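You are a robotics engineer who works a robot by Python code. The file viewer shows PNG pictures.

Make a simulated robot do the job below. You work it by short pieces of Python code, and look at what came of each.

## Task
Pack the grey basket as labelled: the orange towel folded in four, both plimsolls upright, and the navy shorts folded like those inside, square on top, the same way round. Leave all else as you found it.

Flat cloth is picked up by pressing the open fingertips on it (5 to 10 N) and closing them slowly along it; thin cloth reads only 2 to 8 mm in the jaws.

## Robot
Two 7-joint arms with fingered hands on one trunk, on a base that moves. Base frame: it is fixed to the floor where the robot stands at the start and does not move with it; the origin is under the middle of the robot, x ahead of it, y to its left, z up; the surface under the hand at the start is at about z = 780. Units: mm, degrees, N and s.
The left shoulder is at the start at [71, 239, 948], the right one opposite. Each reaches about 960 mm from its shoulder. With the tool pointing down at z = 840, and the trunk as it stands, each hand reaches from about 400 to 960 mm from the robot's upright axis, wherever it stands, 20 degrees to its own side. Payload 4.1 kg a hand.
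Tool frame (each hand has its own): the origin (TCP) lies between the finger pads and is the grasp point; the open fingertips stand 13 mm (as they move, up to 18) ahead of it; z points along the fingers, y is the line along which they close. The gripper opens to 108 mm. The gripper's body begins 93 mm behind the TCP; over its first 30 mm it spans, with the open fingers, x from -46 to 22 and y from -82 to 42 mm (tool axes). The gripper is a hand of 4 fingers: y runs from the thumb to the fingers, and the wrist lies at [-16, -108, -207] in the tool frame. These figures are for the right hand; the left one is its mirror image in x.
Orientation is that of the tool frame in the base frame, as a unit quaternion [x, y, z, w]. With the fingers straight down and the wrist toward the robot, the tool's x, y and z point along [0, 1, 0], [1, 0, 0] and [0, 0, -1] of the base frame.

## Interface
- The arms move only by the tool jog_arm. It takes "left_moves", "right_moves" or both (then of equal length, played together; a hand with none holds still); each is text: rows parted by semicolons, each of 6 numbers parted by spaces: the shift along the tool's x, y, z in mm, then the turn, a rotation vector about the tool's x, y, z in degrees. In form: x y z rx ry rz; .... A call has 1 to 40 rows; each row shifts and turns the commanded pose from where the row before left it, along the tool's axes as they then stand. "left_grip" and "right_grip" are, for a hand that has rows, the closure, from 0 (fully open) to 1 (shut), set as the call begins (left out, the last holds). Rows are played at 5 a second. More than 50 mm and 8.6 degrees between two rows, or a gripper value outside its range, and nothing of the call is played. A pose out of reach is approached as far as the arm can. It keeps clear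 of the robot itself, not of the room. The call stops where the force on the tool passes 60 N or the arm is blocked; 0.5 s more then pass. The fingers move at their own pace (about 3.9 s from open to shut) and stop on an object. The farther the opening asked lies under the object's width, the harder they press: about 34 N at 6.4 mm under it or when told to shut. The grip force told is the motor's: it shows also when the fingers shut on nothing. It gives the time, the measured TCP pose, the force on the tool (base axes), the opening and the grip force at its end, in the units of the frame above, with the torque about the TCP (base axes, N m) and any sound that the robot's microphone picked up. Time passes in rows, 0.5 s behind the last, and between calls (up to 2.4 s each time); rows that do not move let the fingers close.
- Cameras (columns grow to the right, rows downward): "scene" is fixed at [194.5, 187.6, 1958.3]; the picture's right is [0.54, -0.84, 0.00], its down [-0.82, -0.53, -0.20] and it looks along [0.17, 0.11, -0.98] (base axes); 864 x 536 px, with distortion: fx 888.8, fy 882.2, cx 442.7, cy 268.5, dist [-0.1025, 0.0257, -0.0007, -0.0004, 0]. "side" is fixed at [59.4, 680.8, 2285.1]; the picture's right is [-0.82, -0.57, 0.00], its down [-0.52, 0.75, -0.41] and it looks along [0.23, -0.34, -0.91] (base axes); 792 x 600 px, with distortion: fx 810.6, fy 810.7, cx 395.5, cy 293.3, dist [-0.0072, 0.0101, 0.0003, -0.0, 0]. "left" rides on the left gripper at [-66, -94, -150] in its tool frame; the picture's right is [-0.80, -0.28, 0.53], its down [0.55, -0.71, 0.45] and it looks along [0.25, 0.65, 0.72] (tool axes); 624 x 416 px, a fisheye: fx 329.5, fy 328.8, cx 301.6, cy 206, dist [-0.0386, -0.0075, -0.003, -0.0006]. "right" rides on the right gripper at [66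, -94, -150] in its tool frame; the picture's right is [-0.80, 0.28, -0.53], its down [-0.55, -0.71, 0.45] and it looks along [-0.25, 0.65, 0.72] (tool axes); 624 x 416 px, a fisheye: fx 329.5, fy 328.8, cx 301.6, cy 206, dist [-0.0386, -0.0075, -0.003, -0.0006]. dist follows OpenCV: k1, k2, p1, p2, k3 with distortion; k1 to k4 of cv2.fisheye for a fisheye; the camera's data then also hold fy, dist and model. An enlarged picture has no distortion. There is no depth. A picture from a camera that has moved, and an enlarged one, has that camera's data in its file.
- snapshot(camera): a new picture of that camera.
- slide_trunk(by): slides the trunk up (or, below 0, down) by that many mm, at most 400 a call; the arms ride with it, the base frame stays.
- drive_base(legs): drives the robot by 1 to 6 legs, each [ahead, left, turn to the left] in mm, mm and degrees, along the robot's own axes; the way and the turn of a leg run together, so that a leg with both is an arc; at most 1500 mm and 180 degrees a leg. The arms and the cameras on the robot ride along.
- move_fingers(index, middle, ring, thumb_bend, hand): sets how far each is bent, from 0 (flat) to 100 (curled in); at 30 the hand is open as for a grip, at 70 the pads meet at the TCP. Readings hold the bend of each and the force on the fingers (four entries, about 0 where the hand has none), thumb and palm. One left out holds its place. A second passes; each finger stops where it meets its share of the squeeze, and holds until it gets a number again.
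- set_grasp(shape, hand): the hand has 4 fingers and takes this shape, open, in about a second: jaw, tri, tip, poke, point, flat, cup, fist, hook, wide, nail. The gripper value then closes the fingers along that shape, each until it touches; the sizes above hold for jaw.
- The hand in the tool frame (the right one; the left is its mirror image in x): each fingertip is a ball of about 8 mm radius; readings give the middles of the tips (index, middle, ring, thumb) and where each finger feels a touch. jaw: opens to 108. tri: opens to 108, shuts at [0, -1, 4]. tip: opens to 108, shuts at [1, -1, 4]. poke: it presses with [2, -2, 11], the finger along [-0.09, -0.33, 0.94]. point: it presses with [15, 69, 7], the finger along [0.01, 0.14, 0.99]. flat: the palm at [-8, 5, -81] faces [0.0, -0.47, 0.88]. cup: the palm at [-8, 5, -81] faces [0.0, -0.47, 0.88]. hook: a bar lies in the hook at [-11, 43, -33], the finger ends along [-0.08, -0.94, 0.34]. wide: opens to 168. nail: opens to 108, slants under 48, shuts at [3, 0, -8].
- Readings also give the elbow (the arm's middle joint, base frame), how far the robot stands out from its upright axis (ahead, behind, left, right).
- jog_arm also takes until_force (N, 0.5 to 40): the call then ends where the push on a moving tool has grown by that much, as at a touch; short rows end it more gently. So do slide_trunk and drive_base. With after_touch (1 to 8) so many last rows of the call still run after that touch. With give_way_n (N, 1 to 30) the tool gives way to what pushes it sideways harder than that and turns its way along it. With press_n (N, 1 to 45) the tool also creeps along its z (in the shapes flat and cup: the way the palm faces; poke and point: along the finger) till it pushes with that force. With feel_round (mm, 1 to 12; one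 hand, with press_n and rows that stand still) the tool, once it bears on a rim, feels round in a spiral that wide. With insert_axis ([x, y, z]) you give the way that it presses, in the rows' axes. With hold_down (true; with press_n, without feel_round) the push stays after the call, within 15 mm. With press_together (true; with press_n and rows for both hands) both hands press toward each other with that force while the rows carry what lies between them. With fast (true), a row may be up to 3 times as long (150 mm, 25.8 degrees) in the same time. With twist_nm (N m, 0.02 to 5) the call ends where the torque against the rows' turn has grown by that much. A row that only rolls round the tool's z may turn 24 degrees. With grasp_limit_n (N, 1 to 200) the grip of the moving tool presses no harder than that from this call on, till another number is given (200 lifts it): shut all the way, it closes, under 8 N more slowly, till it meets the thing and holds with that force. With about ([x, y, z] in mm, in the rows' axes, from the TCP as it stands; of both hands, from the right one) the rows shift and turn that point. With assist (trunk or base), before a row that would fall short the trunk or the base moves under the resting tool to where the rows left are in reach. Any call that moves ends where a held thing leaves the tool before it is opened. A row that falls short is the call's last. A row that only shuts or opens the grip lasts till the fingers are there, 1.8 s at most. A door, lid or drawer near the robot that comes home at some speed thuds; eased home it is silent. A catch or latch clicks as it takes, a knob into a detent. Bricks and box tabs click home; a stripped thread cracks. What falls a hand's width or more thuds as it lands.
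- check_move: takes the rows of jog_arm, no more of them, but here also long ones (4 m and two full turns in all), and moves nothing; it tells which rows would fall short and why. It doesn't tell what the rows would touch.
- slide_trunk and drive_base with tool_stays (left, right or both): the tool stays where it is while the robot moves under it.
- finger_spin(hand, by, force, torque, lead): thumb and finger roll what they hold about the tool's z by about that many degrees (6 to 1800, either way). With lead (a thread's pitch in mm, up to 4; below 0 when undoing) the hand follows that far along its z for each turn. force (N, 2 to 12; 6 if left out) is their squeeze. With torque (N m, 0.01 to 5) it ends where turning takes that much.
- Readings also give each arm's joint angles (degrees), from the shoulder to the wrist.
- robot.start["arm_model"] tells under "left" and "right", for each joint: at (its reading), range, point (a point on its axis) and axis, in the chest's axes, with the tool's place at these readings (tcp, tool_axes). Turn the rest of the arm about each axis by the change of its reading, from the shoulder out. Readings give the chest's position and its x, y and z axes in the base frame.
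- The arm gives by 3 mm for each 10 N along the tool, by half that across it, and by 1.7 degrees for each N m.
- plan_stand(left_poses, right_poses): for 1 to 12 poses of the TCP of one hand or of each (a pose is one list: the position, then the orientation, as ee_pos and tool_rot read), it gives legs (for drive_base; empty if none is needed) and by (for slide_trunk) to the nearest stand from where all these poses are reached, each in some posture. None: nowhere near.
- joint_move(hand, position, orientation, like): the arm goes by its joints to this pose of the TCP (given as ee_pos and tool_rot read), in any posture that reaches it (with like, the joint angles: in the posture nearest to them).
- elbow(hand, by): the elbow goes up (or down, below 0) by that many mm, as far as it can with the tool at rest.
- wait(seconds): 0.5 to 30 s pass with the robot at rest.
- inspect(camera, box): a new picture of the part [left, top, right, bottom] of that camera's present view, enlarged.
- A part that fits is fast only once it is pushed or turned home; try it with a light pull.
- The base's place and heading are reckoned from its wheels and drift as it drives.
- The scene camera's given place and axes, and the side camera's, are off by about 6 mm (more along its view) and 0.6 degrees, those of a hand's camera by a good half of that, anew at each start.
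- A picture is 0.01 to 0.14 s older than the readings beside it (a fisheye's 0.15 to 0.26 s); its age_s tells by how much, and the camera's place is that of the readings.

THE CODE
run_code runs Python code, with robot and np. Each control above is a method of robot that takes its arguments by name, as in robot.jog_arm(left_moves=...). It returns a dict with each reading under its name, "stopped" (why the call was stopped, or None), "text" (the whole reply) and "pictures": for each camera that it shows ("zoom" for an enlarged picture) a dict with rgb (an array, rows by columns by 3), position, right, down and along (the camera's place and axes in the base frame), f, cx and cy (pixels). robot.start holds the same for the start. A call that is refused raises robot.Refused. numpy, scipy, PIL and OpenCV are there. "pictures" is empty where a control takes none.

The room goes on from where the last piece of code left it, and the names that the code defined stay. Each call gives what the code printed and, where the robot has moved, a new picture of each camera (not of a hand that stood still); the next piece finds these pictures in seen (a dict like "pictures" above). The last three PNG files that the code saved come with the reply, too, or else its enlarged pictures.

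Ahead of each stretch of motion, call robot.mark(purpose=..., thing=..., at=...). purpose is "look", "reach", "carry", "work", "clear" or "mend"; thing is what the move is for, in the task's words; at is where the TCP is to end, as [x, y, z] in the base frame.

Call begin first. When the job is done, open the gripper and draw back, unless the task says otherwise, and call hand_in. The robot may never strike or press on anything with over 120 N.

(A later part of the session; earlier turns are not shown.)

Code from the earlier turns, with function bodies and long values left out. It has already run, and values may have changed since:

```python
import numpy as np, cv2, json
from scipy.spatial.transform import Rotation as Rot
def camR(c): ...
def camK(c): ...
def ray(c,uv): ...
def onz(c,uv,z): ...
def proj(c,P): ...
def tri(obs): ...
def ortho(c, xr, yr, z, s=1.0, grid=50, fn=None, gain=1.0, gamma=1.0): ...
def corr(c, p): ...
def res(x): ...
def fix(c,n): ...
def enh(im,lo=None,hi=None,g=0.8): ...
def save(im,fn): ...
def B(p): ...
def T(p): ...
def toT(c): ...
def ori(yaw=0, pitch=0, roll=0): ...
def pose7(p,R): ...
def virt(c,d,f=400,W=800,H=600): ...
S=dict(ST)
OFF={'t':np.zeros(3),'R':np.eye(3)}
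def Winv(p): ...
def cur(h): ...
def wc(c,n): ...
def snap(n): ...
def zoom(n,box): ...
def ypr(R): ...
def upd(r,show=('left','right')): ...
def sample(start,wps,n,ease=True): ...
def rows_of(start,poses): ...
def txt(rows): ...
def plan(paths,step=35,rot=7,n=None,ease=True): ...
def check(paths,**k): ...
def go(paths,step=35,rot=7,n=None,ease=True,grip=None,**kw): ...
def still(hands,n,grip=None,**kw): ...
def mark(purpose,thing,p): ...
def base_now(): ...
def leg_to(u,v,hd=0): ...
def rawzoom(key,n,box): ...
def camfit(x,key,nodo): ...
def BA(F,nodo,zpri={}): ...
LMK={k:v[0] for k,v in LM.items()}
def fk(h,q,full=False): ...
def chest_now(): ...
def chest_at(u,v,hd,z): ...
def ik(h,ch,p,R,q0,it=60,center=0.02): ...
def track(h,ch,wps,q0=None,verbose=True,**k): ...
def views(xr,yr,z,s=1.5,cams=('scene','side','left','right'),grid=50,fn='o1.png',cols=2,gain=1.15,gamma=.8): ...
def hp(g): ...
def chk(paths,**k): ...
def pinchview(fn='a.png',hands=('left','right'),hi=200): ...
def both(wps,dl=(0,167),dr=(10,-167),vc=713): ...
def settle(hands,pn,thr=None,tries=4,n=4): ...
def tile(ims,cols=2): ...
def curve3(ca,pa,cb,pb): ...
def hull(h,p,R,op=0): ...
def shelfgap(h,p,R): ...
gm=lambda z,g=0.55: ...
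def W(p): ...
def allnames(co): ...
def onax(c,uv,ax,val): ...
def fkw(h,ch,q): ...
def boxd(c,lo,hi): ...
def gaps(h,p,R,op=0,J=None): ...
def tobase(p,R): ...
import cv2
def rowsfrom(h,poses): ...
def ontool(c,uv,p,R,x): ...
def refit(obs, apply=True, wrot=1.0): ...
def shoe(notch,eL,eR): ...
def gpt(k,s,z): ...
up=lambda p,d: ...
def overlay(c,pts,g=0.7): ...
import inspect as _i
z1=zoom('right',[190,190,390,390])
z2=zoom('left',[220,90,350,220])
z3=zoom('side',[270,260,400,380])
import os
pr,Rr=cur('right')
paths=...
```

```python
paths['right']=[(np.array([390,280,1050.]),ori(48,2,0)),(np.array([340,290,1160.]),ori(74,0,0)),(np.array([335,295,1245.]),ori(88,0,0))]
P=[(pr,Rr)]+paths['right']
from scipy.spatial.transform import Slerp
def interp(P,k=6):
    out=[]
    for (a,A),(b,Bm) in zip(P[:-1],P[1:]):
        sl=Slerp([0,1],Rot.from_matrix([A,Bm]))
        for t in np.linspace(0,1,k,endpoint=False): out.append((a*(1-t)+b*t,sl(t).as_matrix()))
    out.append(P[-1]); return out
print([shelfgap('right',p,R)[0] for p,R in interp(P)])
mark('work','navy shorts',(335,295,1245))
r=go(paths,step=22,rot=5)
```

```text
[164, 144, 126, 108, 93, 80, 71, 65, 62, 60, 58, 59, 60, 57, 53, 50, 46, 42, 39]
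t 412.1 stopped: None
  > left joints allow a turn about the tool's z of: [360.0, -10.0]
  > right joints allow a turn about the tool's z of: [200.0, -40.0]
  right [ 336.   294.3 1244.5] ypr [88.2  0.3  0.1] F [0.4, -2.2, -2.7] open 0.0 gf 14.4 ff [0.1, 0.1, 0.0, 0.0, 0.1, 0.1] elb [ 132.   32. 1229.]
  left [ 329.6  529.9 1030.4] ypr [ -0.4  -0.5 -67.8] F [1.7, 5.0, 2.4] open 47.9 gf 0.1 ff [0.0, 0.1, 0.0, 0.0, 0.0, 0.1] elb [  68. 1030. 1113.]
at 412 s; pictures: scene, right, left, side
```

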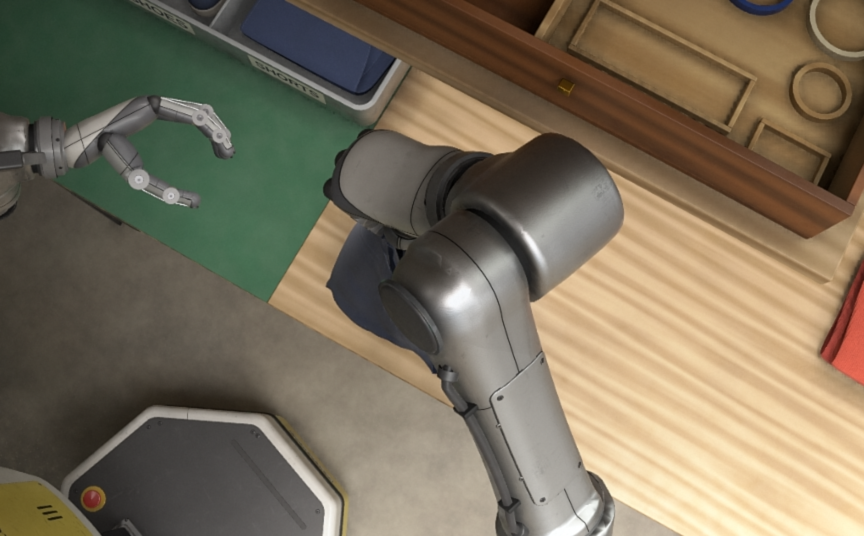

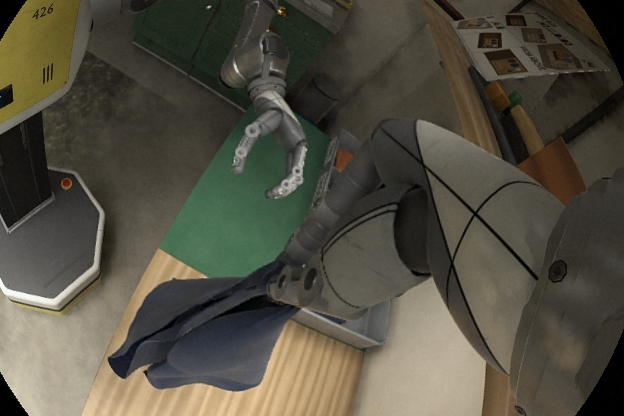

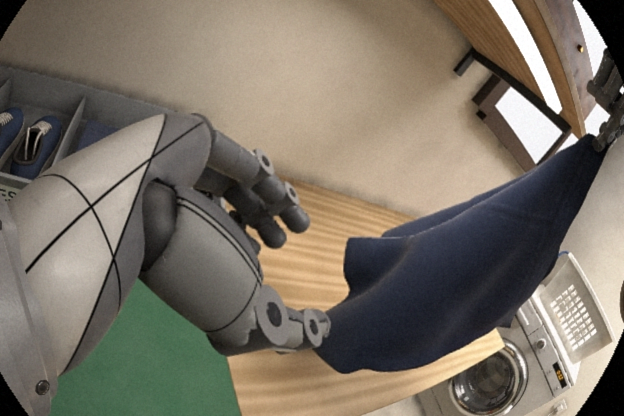

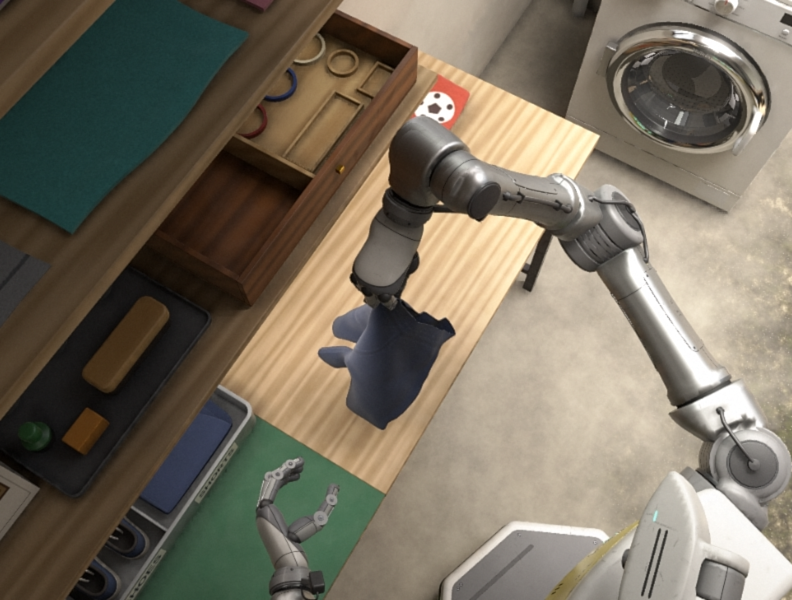

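```python
zl=zoom('left',[300,100,624,400]); zr=zoom('right',[90,220,330,416]); zs=zoom('side',[300,270,480,440])
save(gm(zl,.45),'o1.png'); save(gm(zr,.45),'o2.png'); save(gm(zs,.45),'o3.png')
print(zl['rgb'].shape,zr['rgb'].shape,zs['rgb'].shape)
```

```text
(624, 624, 3) (624, 624, 3) (600, 792, 3)
at 416 s; pictures: o1.png, o2.png, o3.png
```

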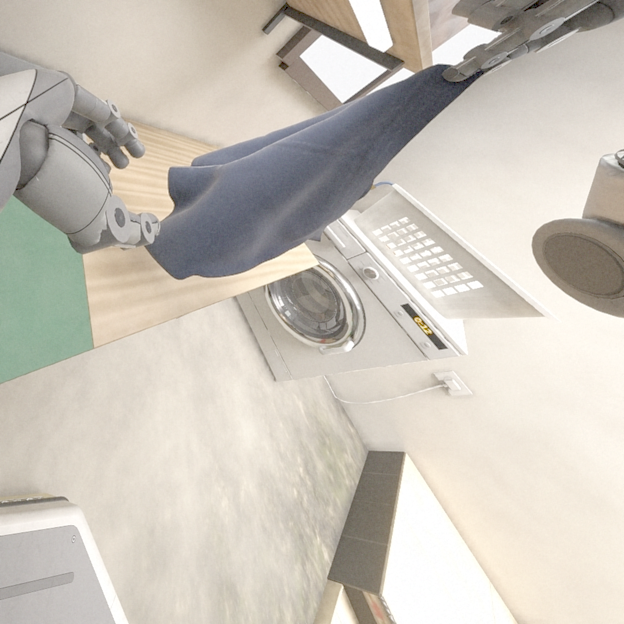

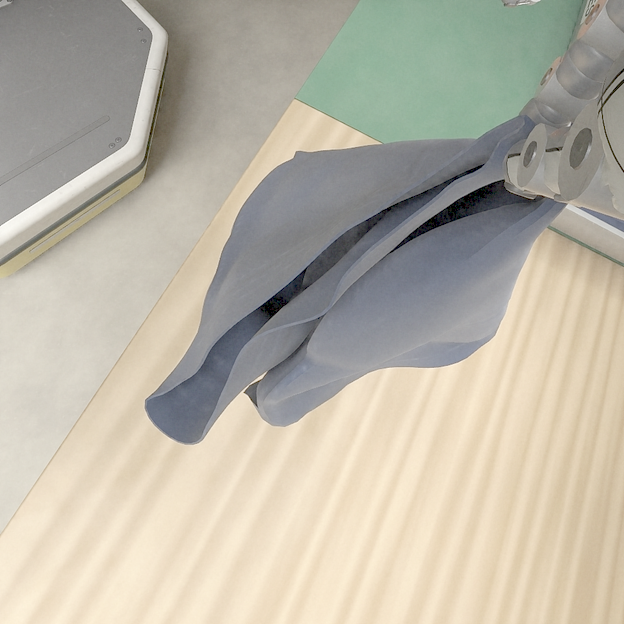

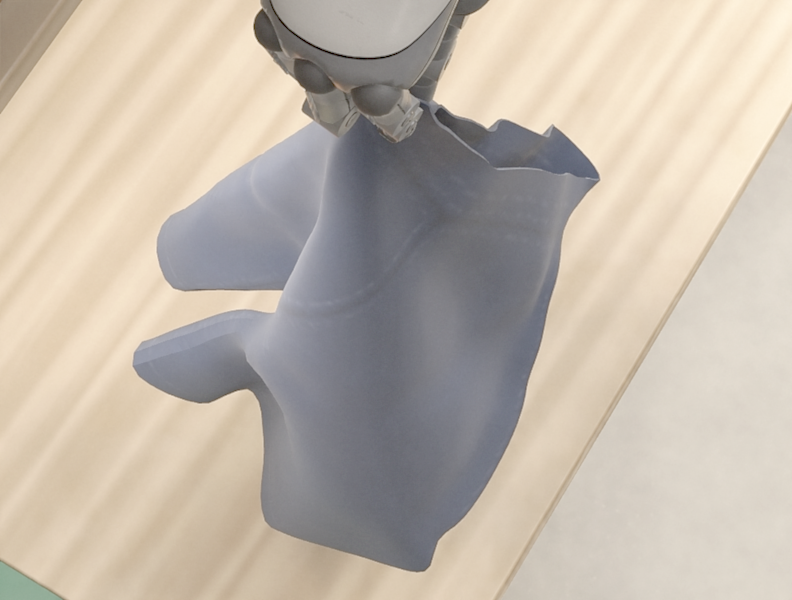

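```python
def enh(z,lo=1,hi=99,mask=None,sig=25,k=3.0):
    im=z['rgb'].astype(np.float32)
    g=im.mean(2); g=cv2.GaussianBlur(g,(0,0),1.2)
    bl=cv2.GaussianBlur(g,(0,0),sig)
    d=(g-bl)/(bl+8)
    return np.repeat(np.clip(128+k*255*d,0,255).astype(np.uint8)[...,None],3,2)
zs2=zoom('side',[335,290,465,400]); zl2=zoom('left',[440,150,610,320]); zl3=zoom('left',[320,210,500,390]); zr2=zoom('right',[100,250,260,410])
save(tile([gm(zs2,.45),enh(zs2,sig=10,k=2)]),'o1.png'); save(tile([gm(zl2,.45),enh(zl2,sig=10,k=2),gm(zl3,.45),enh(zl3,sig=10,k=2)]),'o2.png'); save(tile([gm(zr2,.45),enh(zr2,sig=10,k=2)]),'o3.png')
```

```text
at 419 s; pictures: o1.png, o2.png, o3.png
```

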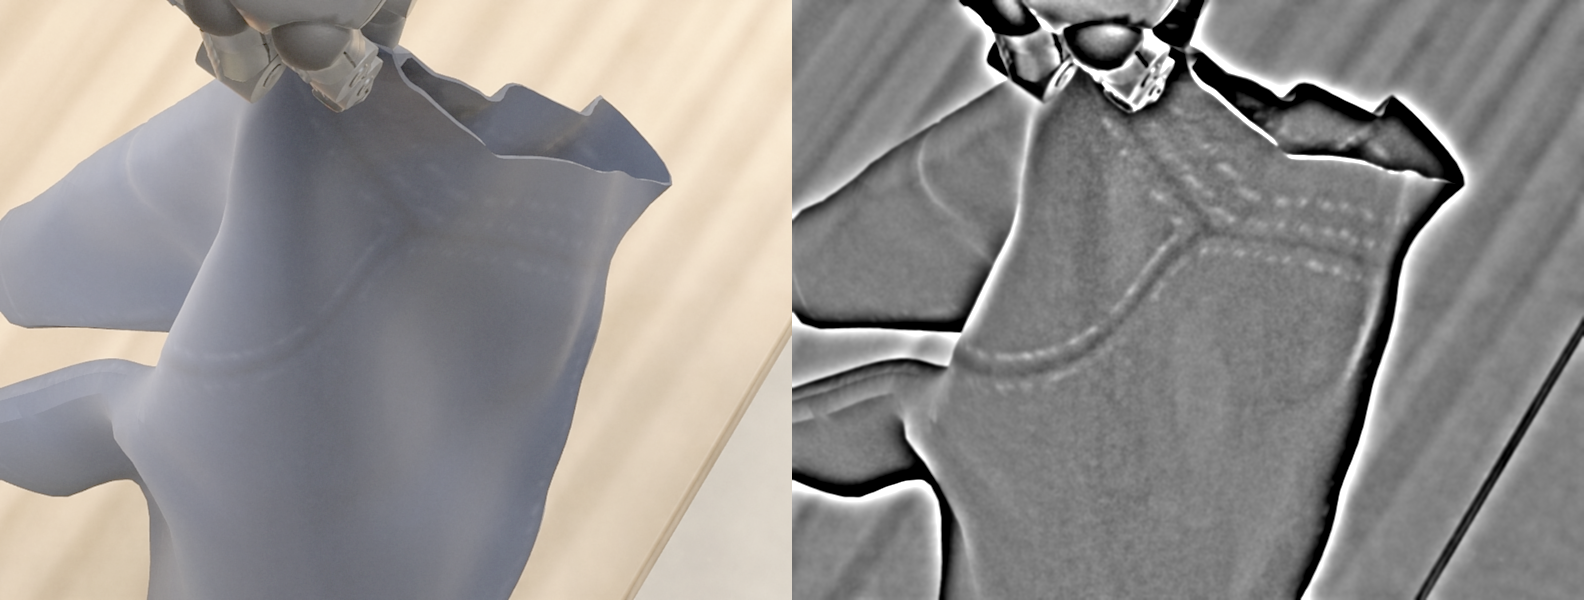

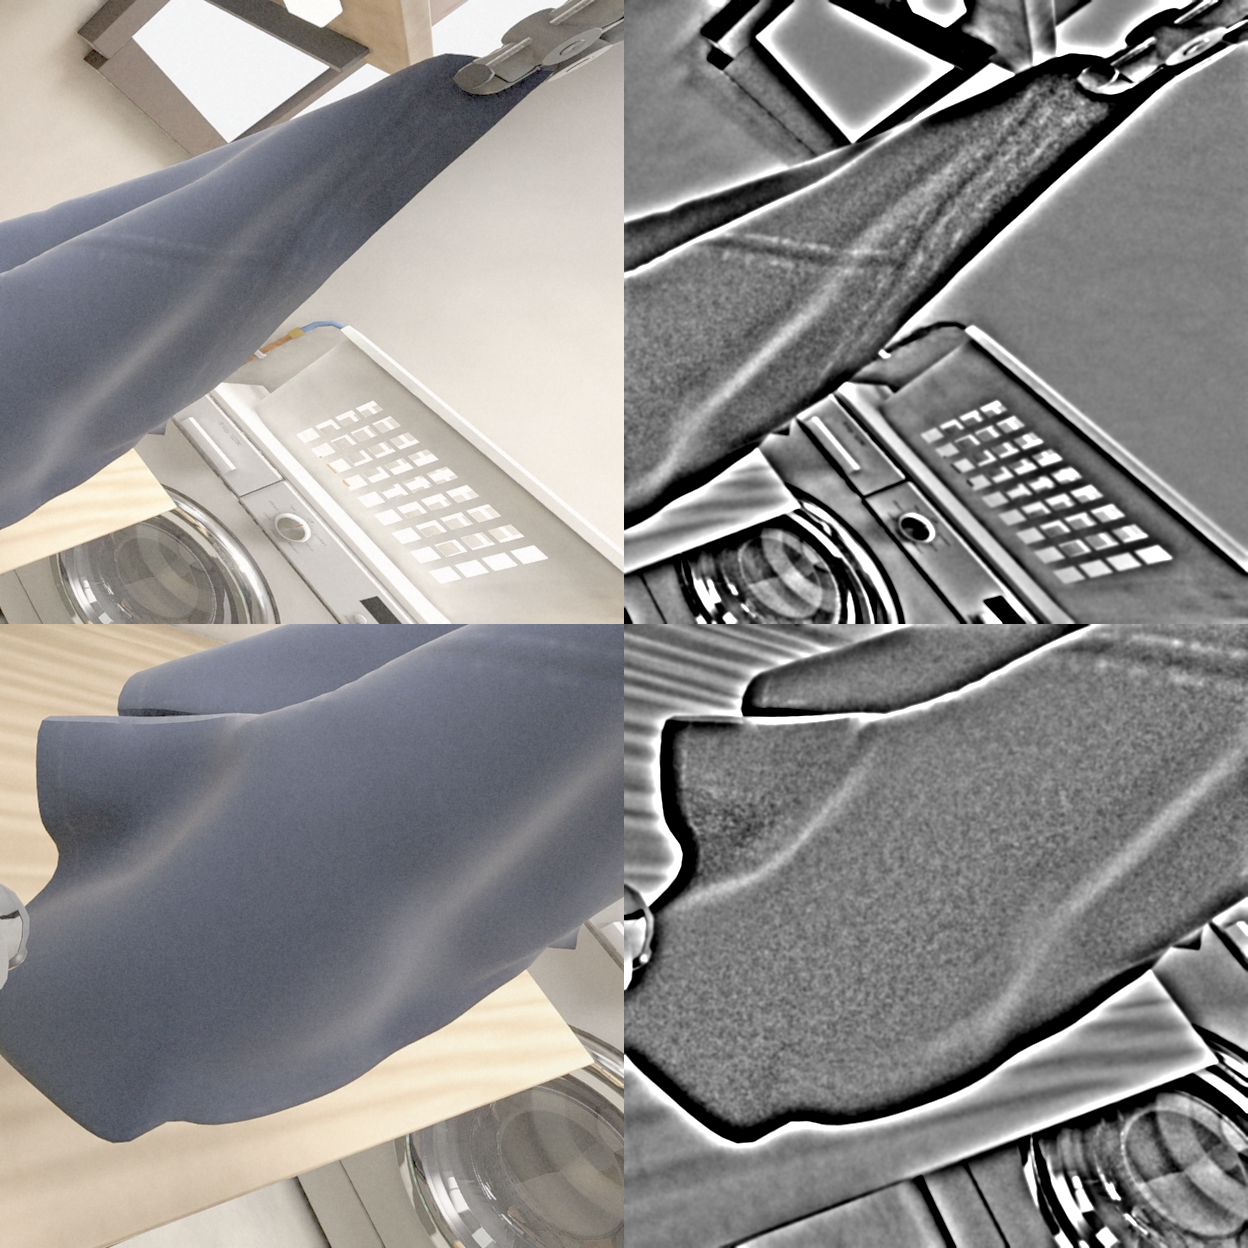

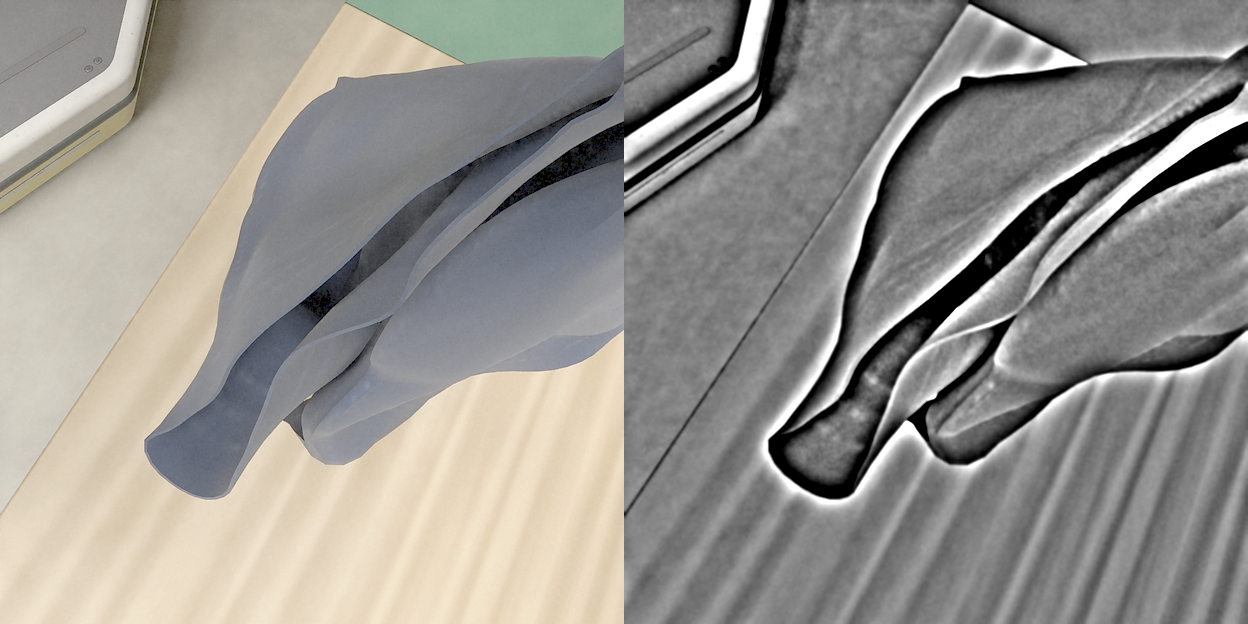

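```python
print('J',tri([(zs2,(408,232)),(zl2,(275,260))]))
print('near edge')
e1=curve3(zs2,[(400,62),(440,110),(490,155),(560,162),(620,173),(668,183)],zr2,[(620,90),(540,125),(480,152),(430,188),(385,222),(358,252),(315,288),(270,322),(235,360),(218,398),(180,420),(147,440)])
print('far edge')
e2=curve3(zs2,[(440,72),(490,97),(510,85),(580,113),(600,97),(640,140)],zr2,[(620,100),(560,130),(500,180),(450,225),(420,260),(405,295),(385,318),(340,326),(305,338),(280,370),(262,420),(245,460),(228,492),(200,496),(170,484),(150,462)])
print(cur('right')[0])
```

```text
J (array([ 316.4,  293.8, 1141.9]), [0.1, 0.1])
near edge
(400, 62) (array([ 324.6,  283.6, 1228.7]), [1.1, 1.1])
(440, 110) (array([ 315.9,  278.4, 1197.9]), [0.2, 0.2])
(490, 155) (array([ 306.1,  266.9, 1154.7]), [0.1, 0.1])
(560, 162) (array([ 296.7,  241.2, 1107.4]), [0.1, 0.1])
(620, 173) (array([ 291.4,  208.6, 1036.4]), [0.1, 0.1])
(668, 183) (array([ 281.4,  195.1, 1012.8]), [0.6, 0.6])
far edge
(440, 72) (array([ 318.3,  275.3, 1215.2]), [0.2, 0.2])
(490, 97) (array([ 313. ,  255.9, 1165.2]), [0.0, 0.0])
(510, 85) (array([ 314.7,  240.9, 1141.2]), [0.0, 0.0])
(580, 113) (array([ 300.2,  223.5, 1103.3]), [0.0, 0.0])
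(600, 97) (array([ 309.8,  188.8, 1033.2]), [0.0, 0.0])
(640, 140) (array([ 295.6,  186.2, 1010.7]), [0.1, 0.1])
[ 336.   294.3 1244.5]
at 419 s; pictures: none, as the robot has not moved
```

```python
print('B outer hem',tri([(zs,(428,570)),(zl3,(122,517))]))
print('B inner hem',tri([(zs,(135,355)),(zl3,(48,95))]))
print('A hem',tri([(zs,(165,250)),(zl3,(120,70))]))
print('crotch',tri([(zs,(258,313)),(zl3,(265,90))]))
print(chest_now(), leg_to(-285,170,0))
```

```text
B outer hem (array([274.1, 370.9, 889.1]), [0.1, 0.1])
B inner hem (array([447.6, 362.7, 933.9]), [1.1, 1.1])
A hem (array([462. , 312.6, 947.5]), [0.6, 0.6])
crotch (array([ 388.4,  336.1, 1019.4]), [0.1, 0.1])
(array([-201.2,  466.4, 1130.2]), array([[ 0.9,  0.3,  0. ],
       [-0.3,  0.9,  0. ],
       [-0. , -0. ,  1. ]])) [-26.7, -306.9, 19.42]
at 419 s; pictures: none, as the robot has not moved
```

```python
mark('carry','navy shorts',(285,186,1244))
r=upd(robot.drive_base(legs=[leg_to(-285,170,0)]))
print(base_now())
pr,Rr=cur('right'); pl,Rl=cur('left')
paths={'right':[(np.array([315,140,1215.]),ori(35,0,12)),(np.array([345,80,1195.]),ori(-25,0,30))],
       'left':[(np.array([250,390,1020.]),ori(10,0,-66)),(np.array([280,360,1010.]),ori(12,0,-66))]}
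chk(paths,step=22,rot=6)
print([shelfgap('right',p,R)[0] for p,R in interp([(pr,Rr)]+paths['right'])])
```

```text
t 421.2 stopped: None
  left [ 203.   409.4 1030.4] ypr [ 18.7  -0.5 -67.8] F [1.3, 3.9, 3.0] open 47.9 gf 0.2 ff [0.0, 0.1, 0.2, 0.0, 0.0, 0.1] elb [-208.  797. 1113.]
  right [ 286.   188.9 1244.6] ypr [107.3   0.4   0.1] F [-0.4, -2.4, -2.6] open 0.0 gf 14.7 ff [0.0, 0.1, 0.1, 0.1, 0.1, 0.0] elb [ 179. -127. 1230.]
(np.float64(-279.98611349736314), np.float64(174.71850359034187), np.float64(-0.016674555891667442))
29 rows: ['every row is in reach']
[52, 62, 74, 79, 71, 65, 63, 65, 69, 76, 75, 76, 79]
at 422 s; pictures: scene, right, left, side
```

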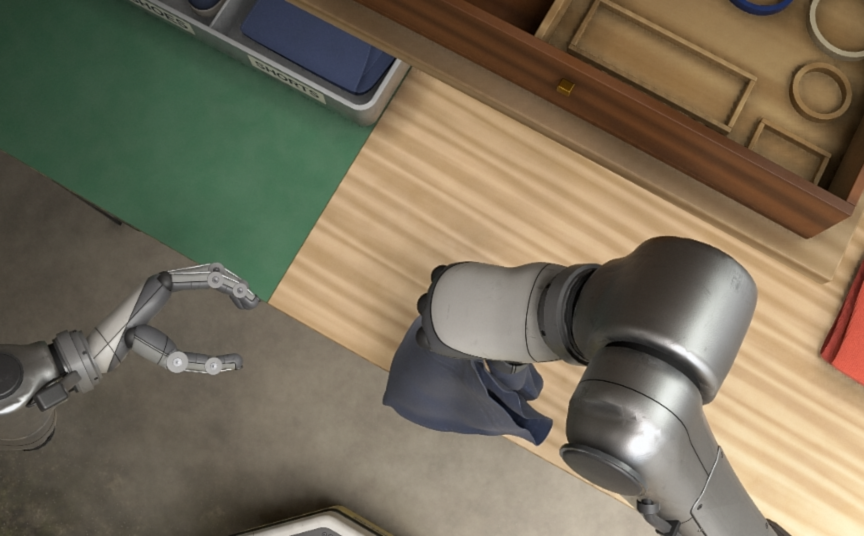

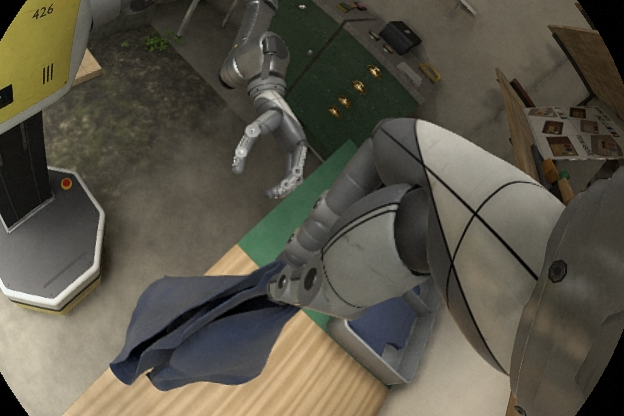

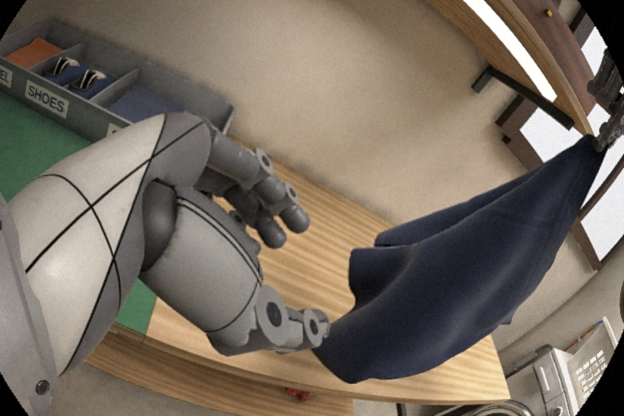

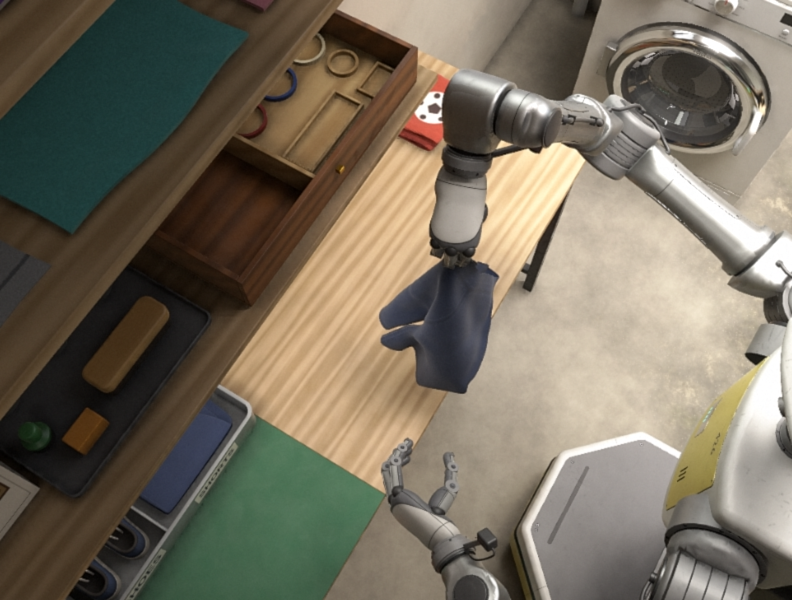

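```python
paths={'right':[(np.array([318,140,1228.]),ori(40,0,12)),(np.array([350,80,1210.]),ori(-25,0,30))],
       'left':[(np.array([228,370,1025.]),ori(16,0,-66)),(np.array([250,325,1020.]),ori(14,0,-64))]}
chk(paths,step=22,rot=6)
mark('reach','navy shorts',(250,325,1020))
r=go(paths,step=22,rot=6)
```

```text
29 rows: ['every row is in reach']
t 431.4 stopped: None
  > left joints allow a turn about the tool's z of: [360.0, 0.0]
  > right joints allow a turn about the tool's z of: [110.0, -260.0]
  right [ 349.2   79.3 1210. ] ypr [-25.    0.1  29.8] F [-0.2, -2.1, -1.5] open 0.0 gf 15.1 ff [0.1, 0.0, 0.0, 0.1, 0.1, 0.0] elb [ 125. -270. 1211.]
  left [ 250.3  324.8 1020.9] ypr [ 14.1   0.1 -63.9] F [-0.9, 5.0, 2.5] open 47.9 gf 0.0 ff [0.0, 0.1, 0.0, 0.0, 0.0, 0.1] elb [ -83.  773. 1075.]
at 432 s; pictures: scene, right, left, side
```

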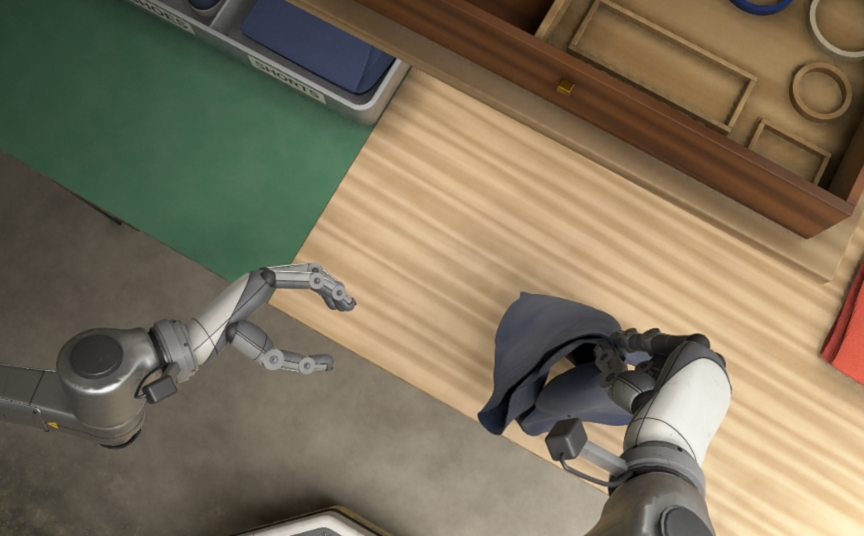

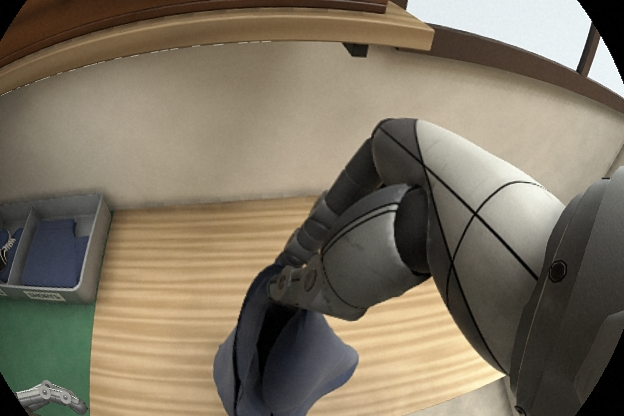

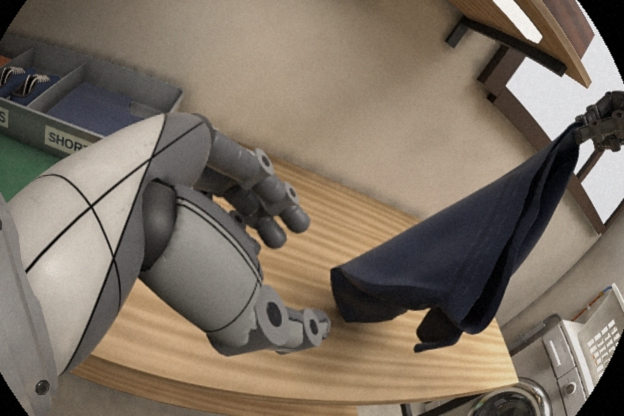

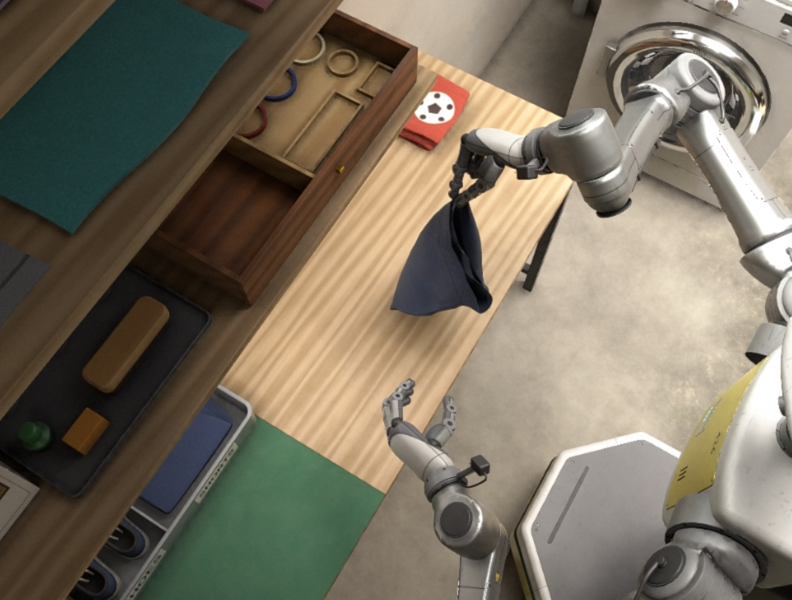

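```python
print(LMK); print(OFF)
za=zoom('right',[0,190,130,320]); zb=zoom('left',[0,50,190,190])
save(tile([overlay(za,list(LMK.values()),.6),overlay(zb,list(LMK.values()),.6)]),'o1.png')
zl=zoom('left',[400,210,550,360]); zs=zoom('side',[420,230,520,330]); zc=zoom('scene',[460,320,620,450])
save(tile([gm(zl,.42),enh(zl,sig=10,k=2)]),'o2.png'); save(tile([gm(zs,.45),gm(zc,.45)]),'o3.png')
```

```text
{'A': array([406.9, 159.4, 793.6]), 'B': array([454.6, 288.6, 792.3]), 'D': array([249.2, 459.7, 780.9]), 'E': array([793. , 463.6, 783.2]), 'J': array([619.8, 220.2, 802.8]), 'K': array([588.4, 209. , 837.8]), 'L': array([545. , 272.3, 831.7]), 'H': array([ 300.4,  471.8, 1096.2]), 'e1': array([414.1, -49.6, 823.4]), 'e2': array([ 456. , -185.1,  827.2]), 'div': array([533.9, 716.2, 842.8]), 'knob': array([ 460. ,  217.2, 1377.2]), 'TFL': array([517.9, 900.9, 789.5]), 'TFR': array([521. , 522.6, 787.3]), 'sTL': array([524.3, 650.9, 839.7]), 'sBL': array([523.6, 651.2, 805.2]), 'sTR': array([524.4, 530.7, 840. ]), 'sBR': array([524.1, 530.3, 805.4]), 'hTL': array([523.6, 865.7, 841.3]), 'hBL': array([524.2, 865.7, 805.3]), 'hTR': array([523.8, 746. , 841.4]), 'hBR': array([522.9, 747.3, 805.9]), 'tTL': array([ 523.1, 1037.3,  842.4]), 'tBL': array([ 522.9, 1036.8,  807.6]), 'tTR': array([524.2, 917.2, 839. ]), 'tBR': array([522.3, 918.7, 807. ]), 'fFR': array([701. , 919.2, 789.3]), 'fNR': array([667.5, 917.7, 788.2]), 'd1': array([773.6, 897.1, 844.7])}
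{'t': array([10.9, 27.5,  0. ]), 'R': array([[ 1., -0.,  0.],
       [ 0.,  1.,  0.],
       [ 0.,  0.,  1.]])}
at 433 s; pictures: o1.png, o2.png, o3.png
```

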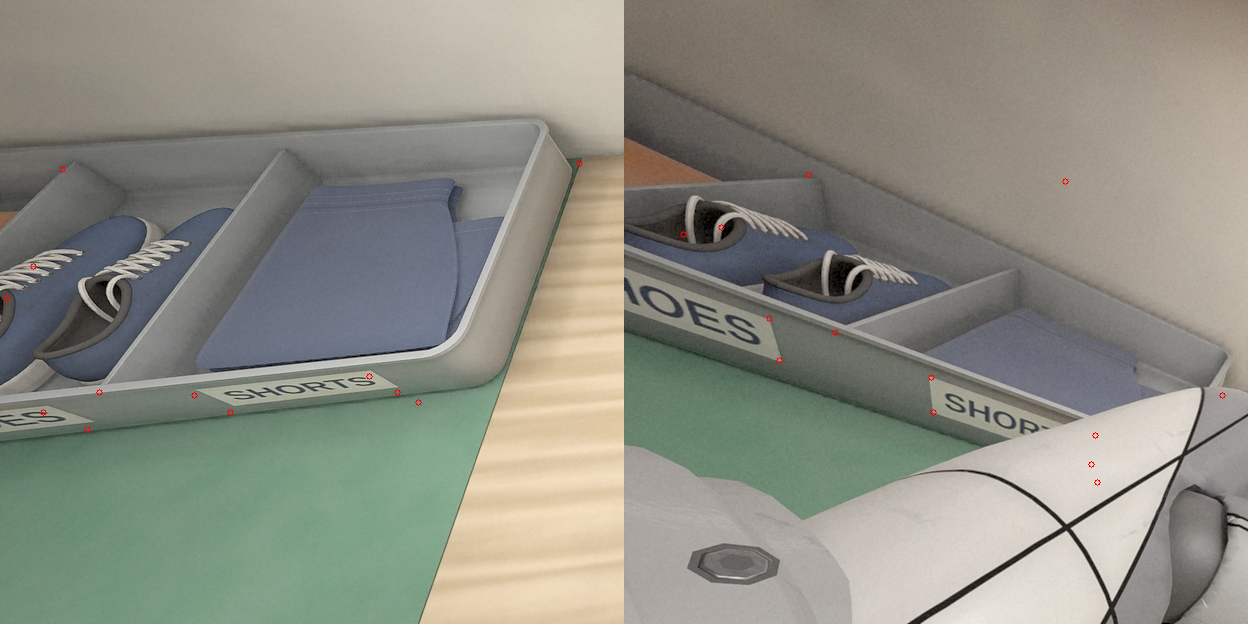

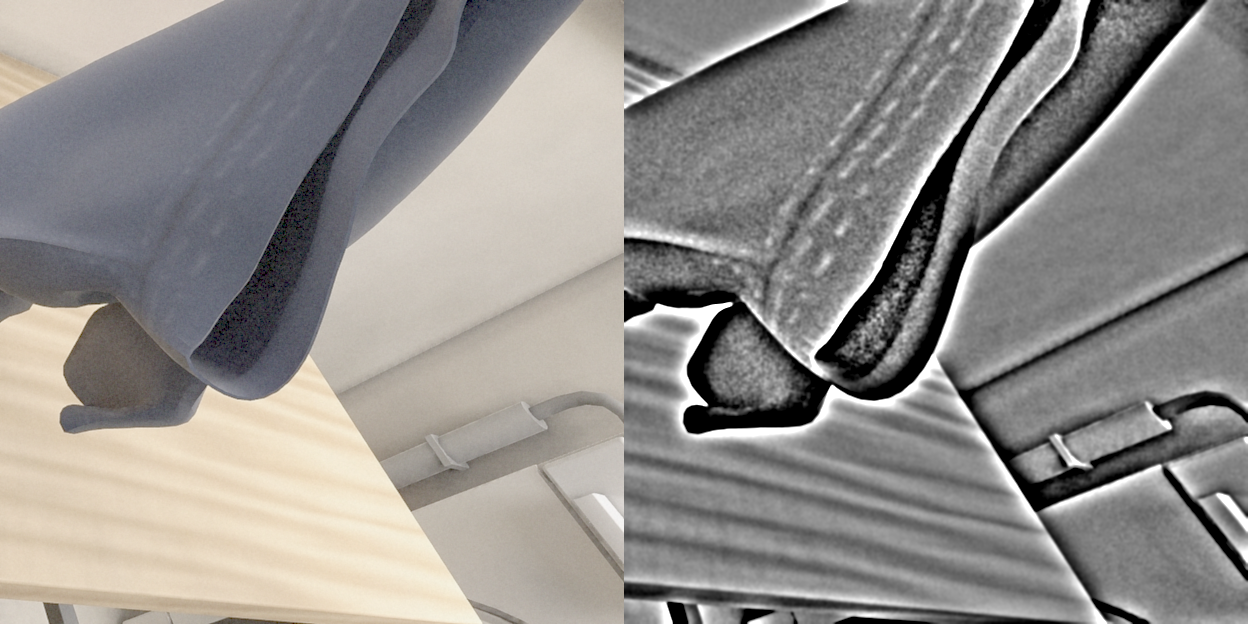

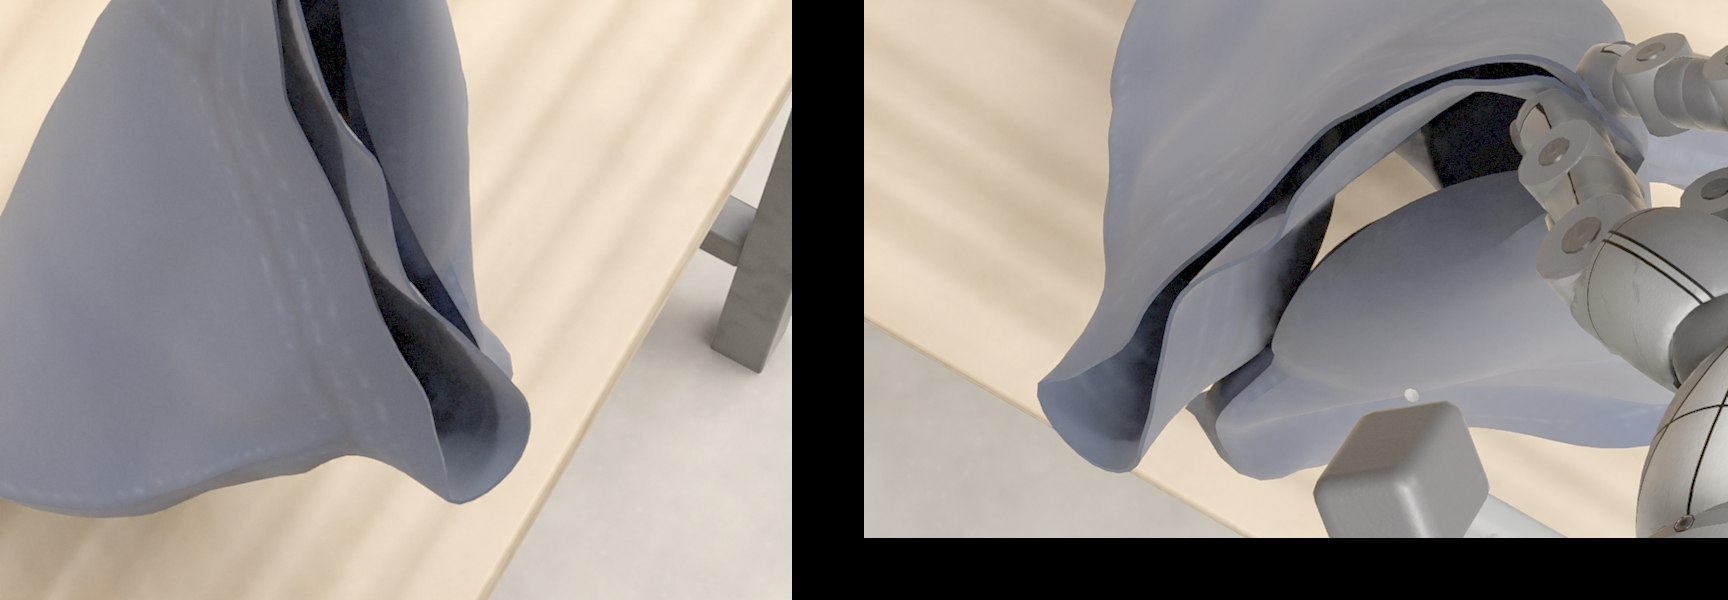

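```python
x=refit([(za,(201,391),LMK['sTL']),(za,(237,407),LMK['sBL']),(za,(375,372),LMK['sTR']),(za,(400,388),LMK['sBR']),(za,(581,158),LMK['E']),(za,(287,150),(775,716.5,844)),
         (zb,(306,378),LMK['sTL']),(zb,(309,413),LMK['sBL']),(zb,(146,320),LMK['hTR']),(zb,(156,360),LMK['hBR']),(zb,(394,269),(775,716.5,844))],wrot=0.5)
zl=zoom('left',[400,210,550,360])
print(cur('left')[0],cur('right')[0],base_now())
print('corner',tri([(zs,(450,500)),(zl,(190,360)),(zc,(174,388))]), tri([(zs,(450,500)),(zc,(174,388))]))
print('near panel edge'); e1=curve3(zs,[(440,450),(430,403),(400,355),(372,290),(330,180),(286,95)],zl,[(190,360),(208,340),(222,310),(260,260),(300,185),(335,135),(400,20)])
print('far panel edge'); e2=curve3(zs,[(490,490),(520,460),(528,415),(490,360),(440,310),(405,280),(380,165)],zl,[(192,366),(215,388),(250,399),(285,390),(312,350),(330,295),(352,230),(372,170),(410,110),(450,65),(465,5)])
print('seam'); e3=curve3(zs,[(400,468),(345,440),(270,455),(180,485),(90,498)],zl,[(190,360),(165,335),(148,290),(120,265),(60,248),(0,238)])
```

```text
fit [-0.8 -1.1  0.1] [-1.3  0.6 -1.4  0.7 -1.2  0.5 -0.5  0.6 -0.2  1.1 -1.7  1.2  1.4 -0.6  1.2 -0.7  1.5 -0.8  1.2 -0.1 -0.2 -0.8  0.1]
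[ 249.2  324.9 1020.9] [ 348.7   79.7 1210. ] (np.float64(-280.7464794800205), np.float64(173.68175353083475), np.float64(0.11997303404977466))
corner (array([ 248.5,  149.2, 1000.4]), [1.5, 0.6, 1.4]) (array([ 247.9,  150.2, 1006.3]), [0.9, 0.9])
near panel edge
(440, 450) (array([ 258.5,  138.6, 1007.1]), [0.0, 0.0])
(430, 403) (array([ 267.8,  128.1, 1009.1]), [0.1, 0.1])
(400, 355) (array([ 277.5,  134.3, 1043.3]), [0.0, 0.0])
(372, 290) (array([ 290.5,  130.7, 1065.2]), [0.0, 0.0])
(330, 180) (array([ 311.6,  120.8, 1094.5]), [0.2, 0.2])
(286, 95) (array([ 329.8,  110. , 1109.3]), [2.6, 2.6])
far panel edge
(490, 490) (array([241.5, 138.3, 998. ]), [0.0, 0.0])
(520, 460) (array([ 235.8,  136.2, 1022.7]), [0.0, 0.0])
(528, 415) (array([243.2, 112.7, 999.5]), [0.0, 0.0])
(490, 360) (array([264.7,  89.5, 969.1]), [0.1, 0.1])
(440, 310) (array([ 271.7,  125. , 1062.7]), [0.2, 0.2])
(405, 280) (array([ 281. ,  132.7, 1085.9]), [0.0, 0.0])
(380, 165) (array([ 299.3,  118.4, 1112.4]), [0.1, 0.1])
seam
(400, 468) (array([267.6, 143.6, 993. ]), [0.1, 0.1])
(345, 440) (array([285.6, 143.8, 992. ]), [0.1, 0.1])
(270, 455) (array([303.8, 153.5, 978.3]), [0.2, 0.2])
(180, 485) (array([324.4, 164.7, 954.1]), [1.9, 1.9])
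(90, 498) (array([336. , 171.5, 950.9]), [15.3, 15.3])
at 433 s; pictures: 631_zoom.png
```

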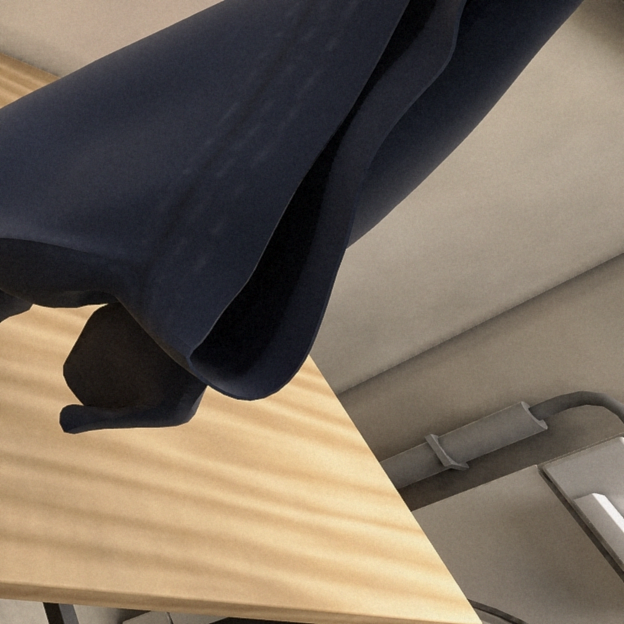

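```python
print('near panel edge'); e1=curve3(zc,[(174,388),(215,372),(255,352),(285,300),(320,260),(390,205)],zl,[(185,362),(190,360),(208,340),(222,310),(260,260),(300,185),(335,135),(400,20)])
print('far panel edge'); e2=curve3(zc,[(180,415),(205,450),(240,470),(270,468),(283,430),(292,370),(310,295),(370,262),(420,230)],zl,[(192,366),(215,388),(250,399),(285,390),(312,350),(330,295),(352,230),(372,170),(410,110),(450,65),(465,5)])
print('seam'); e3=curve3(zc,[(200,358),(230,325),(242,270),(244,190),(248,100)],zl,[(190,360),(165,335),(148,290),(120,265),(60,248),(0,238)])
```

```text
near panel edge
(174, 388) (array([247.9, 150. , 998.6]), [0.6, 0.6])
(215, 372) (array([ 255.8,  142.7, 1007.9]), [0.0, 0.0])
(255, 352) (array([ 264.9,  136.5, 1017.2]), [0.0, 0.0])
(285, 300) (array([ 277.8,  137.4, 1047.9]), [0.1, 0.1])
(320, 260) (array([ 288.9,  135.6, 1069.7]), [0.0, 0.0])
(390, 205) (array([ 306.2,  128.5, 1095.7]), [0.1, 0.1])
far panel edge
(180, 415) (array([242.1, 145.1, 999.7]), [0.1, 0.1])
(205, 450) (array([ 236.5,  136. , 1024.1]), [0.0, 0.0])
(240, 470) (array([ 237.1,  125.2, 1011.9]), [0.2, 0.2])
(270, 468) (array([241.6, 117.9, 999.6]), [0.0, 0.0])
(283, 430) (array([252.4, 118.8, 985.4]), [0.1, 0.1])
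(292, 370) (array([ 263.3,  128.1, 1055.1]), [0.2, 0.2])
(310, 295) (array([ 279.1,  134.4, 1084.3]), [0.1, 0.1])
(370, 262) (array([ 291.2,  126.5, 1101.7]), [0.1, 0.1])
(420, 230) (array([ 301.9,  120.9, 1117.3]), [0.0, 0.0])
seam
(200, 358) (array([257.8, 147.6, 995.7]), [0.1, 0.1])
(230, 325) (array([269.4, 144.8, 994. ]), [0.1, 0.1])
(242, 270) (array([283.5, 149. , 994.6]), [0.0, 0.0])
(244, 190) (array([303.8, 158.3, 978.1]), [0.2, 0.2])
(248, 100) (array([325.4, 166.8, 955.6]), [4.0, 4.0])
at 433 s; pictures: none, as the robot has not moved
```

```python
ch=chest_now(); pl,Rl=cur('left')
for pos,y,pt,ro in [((270,140,1012),75,0,-50),((270,140,1012),60,0,-55),((270,140,1012),80,0,-35),((285,165,1012),50,0,-55),((285,165,1012),45,0,-65),((300,175,1012),30,0,-65)]:
    R=ori(y,pt,ro); p=np.array(pos,float)
    wps=interp([(pl,Rl),(p-70*R[:,2],R),(p,R)],5)
    o=track('left',ch,wps,verbose=False)
    print(pos,y,ro,'err',round(max(a[1] for a in o),1),'q',o[-6][0].round(0),o[-1][0].round(0),'elb',o[-1][2][3].round(0))
```

```text
(270, 140, 1012) 75 -50 err 96.5 q [  35.  -23.  -39.  114.  -71. -115.   92.] [  34.  -23.  -39.  107.  -61. -115.  105.] elb [-23. 224. 848.]
(270, 140, 1012) 60 -55 err 102.9 q [  30.  -23.  -42.  127.  -58. -113.   88.] [  28.  -19.  -41.  118.  -52. -106.   99.] elb [-41. 252. 822.]
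(270, 140, 1012) 80 -35 err 164.0 q [130.  28. -97. 128.  97. -98. 172.] [ 170.  -19. -142.  115.  149.  -30.  172.] elb [-132.   80. 1374.]
(285, 165, 1012) 50 -55 err 97.2 q [  32.  -16.  -34.  136.  -41. -114.   82.] [  29.  -13.  -36.  126.  -38. -103.   93.] elb [-24. 291. 814.]
(285, 165, 1012) 45 -65 err 82.0 q [  29.    3.  -42.  143.  -28. -106.  105.] [ 24.  -5. -39. 130. -32. -92. 102.] elb [-39. 344. 792.]
(300, 175, 1012) 30 -65 err 43.2 q [ 35.  35. -41. 144.   3. -88. 125.] [ 30.  15. -38. 135.  -6. -86. 110.] elb [ 11. 474. 820.]
at 433 s; pictures: none, as the robot has not moved
```

```python
pr,Rr=cur('right')
paths={'right':[(np.array([335,20,1210.]),ori(-55,0,30)),(np.array([318,-35,1210.]),ori(-85,0,30))],
       'left':[(np.array([275,250,1035.]),ori(18,0,-66)),(np.array([296,165,1048.]),ori(21,0,-68))]}
chk(paths,step=16,rot=5)
print([shelfgap('right',p,R)[0] for p,R in interp([(pr,Rr)]+paths['right'])])
mark('reach','navy shorts',(296,165,1048))
r=go(paths,step=16,rot=5)
```

```text
16 rows: ['every row is in reach']
[71, 75, 79, 83, 88, 92, 97, 103, 109, 114, 120, 126, 131]
t 437.4 stopped: None
  > left joints allow a turn about the tool's z of: [360.0, -60.0]
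  > right joints allow a turn about the tool's z of: [0.0, -140.0]
  right [ 318.1  -34.5 1209.1] ypr [-85.1  -0.2  30.1] F [1.2, -1.2, -4.0] open 0.0 gf 14.6 ff [0.0, 0.0, 0.0, 0.0, 0.0, 0.0] elb [  40. -249. 1398.]
  left [ 295.6  164.  1047.8] ypr [ 21.   -0.1 -67.8] F [0.7, 4.8, 2.4] open 47.9 gf 0.1 ff [0.0, 0.1, 0.0, 0.0, 0.0, 0.1] elb [ 87. 622. 987.]
at 438 s; pictures: scene, right, left, side
```

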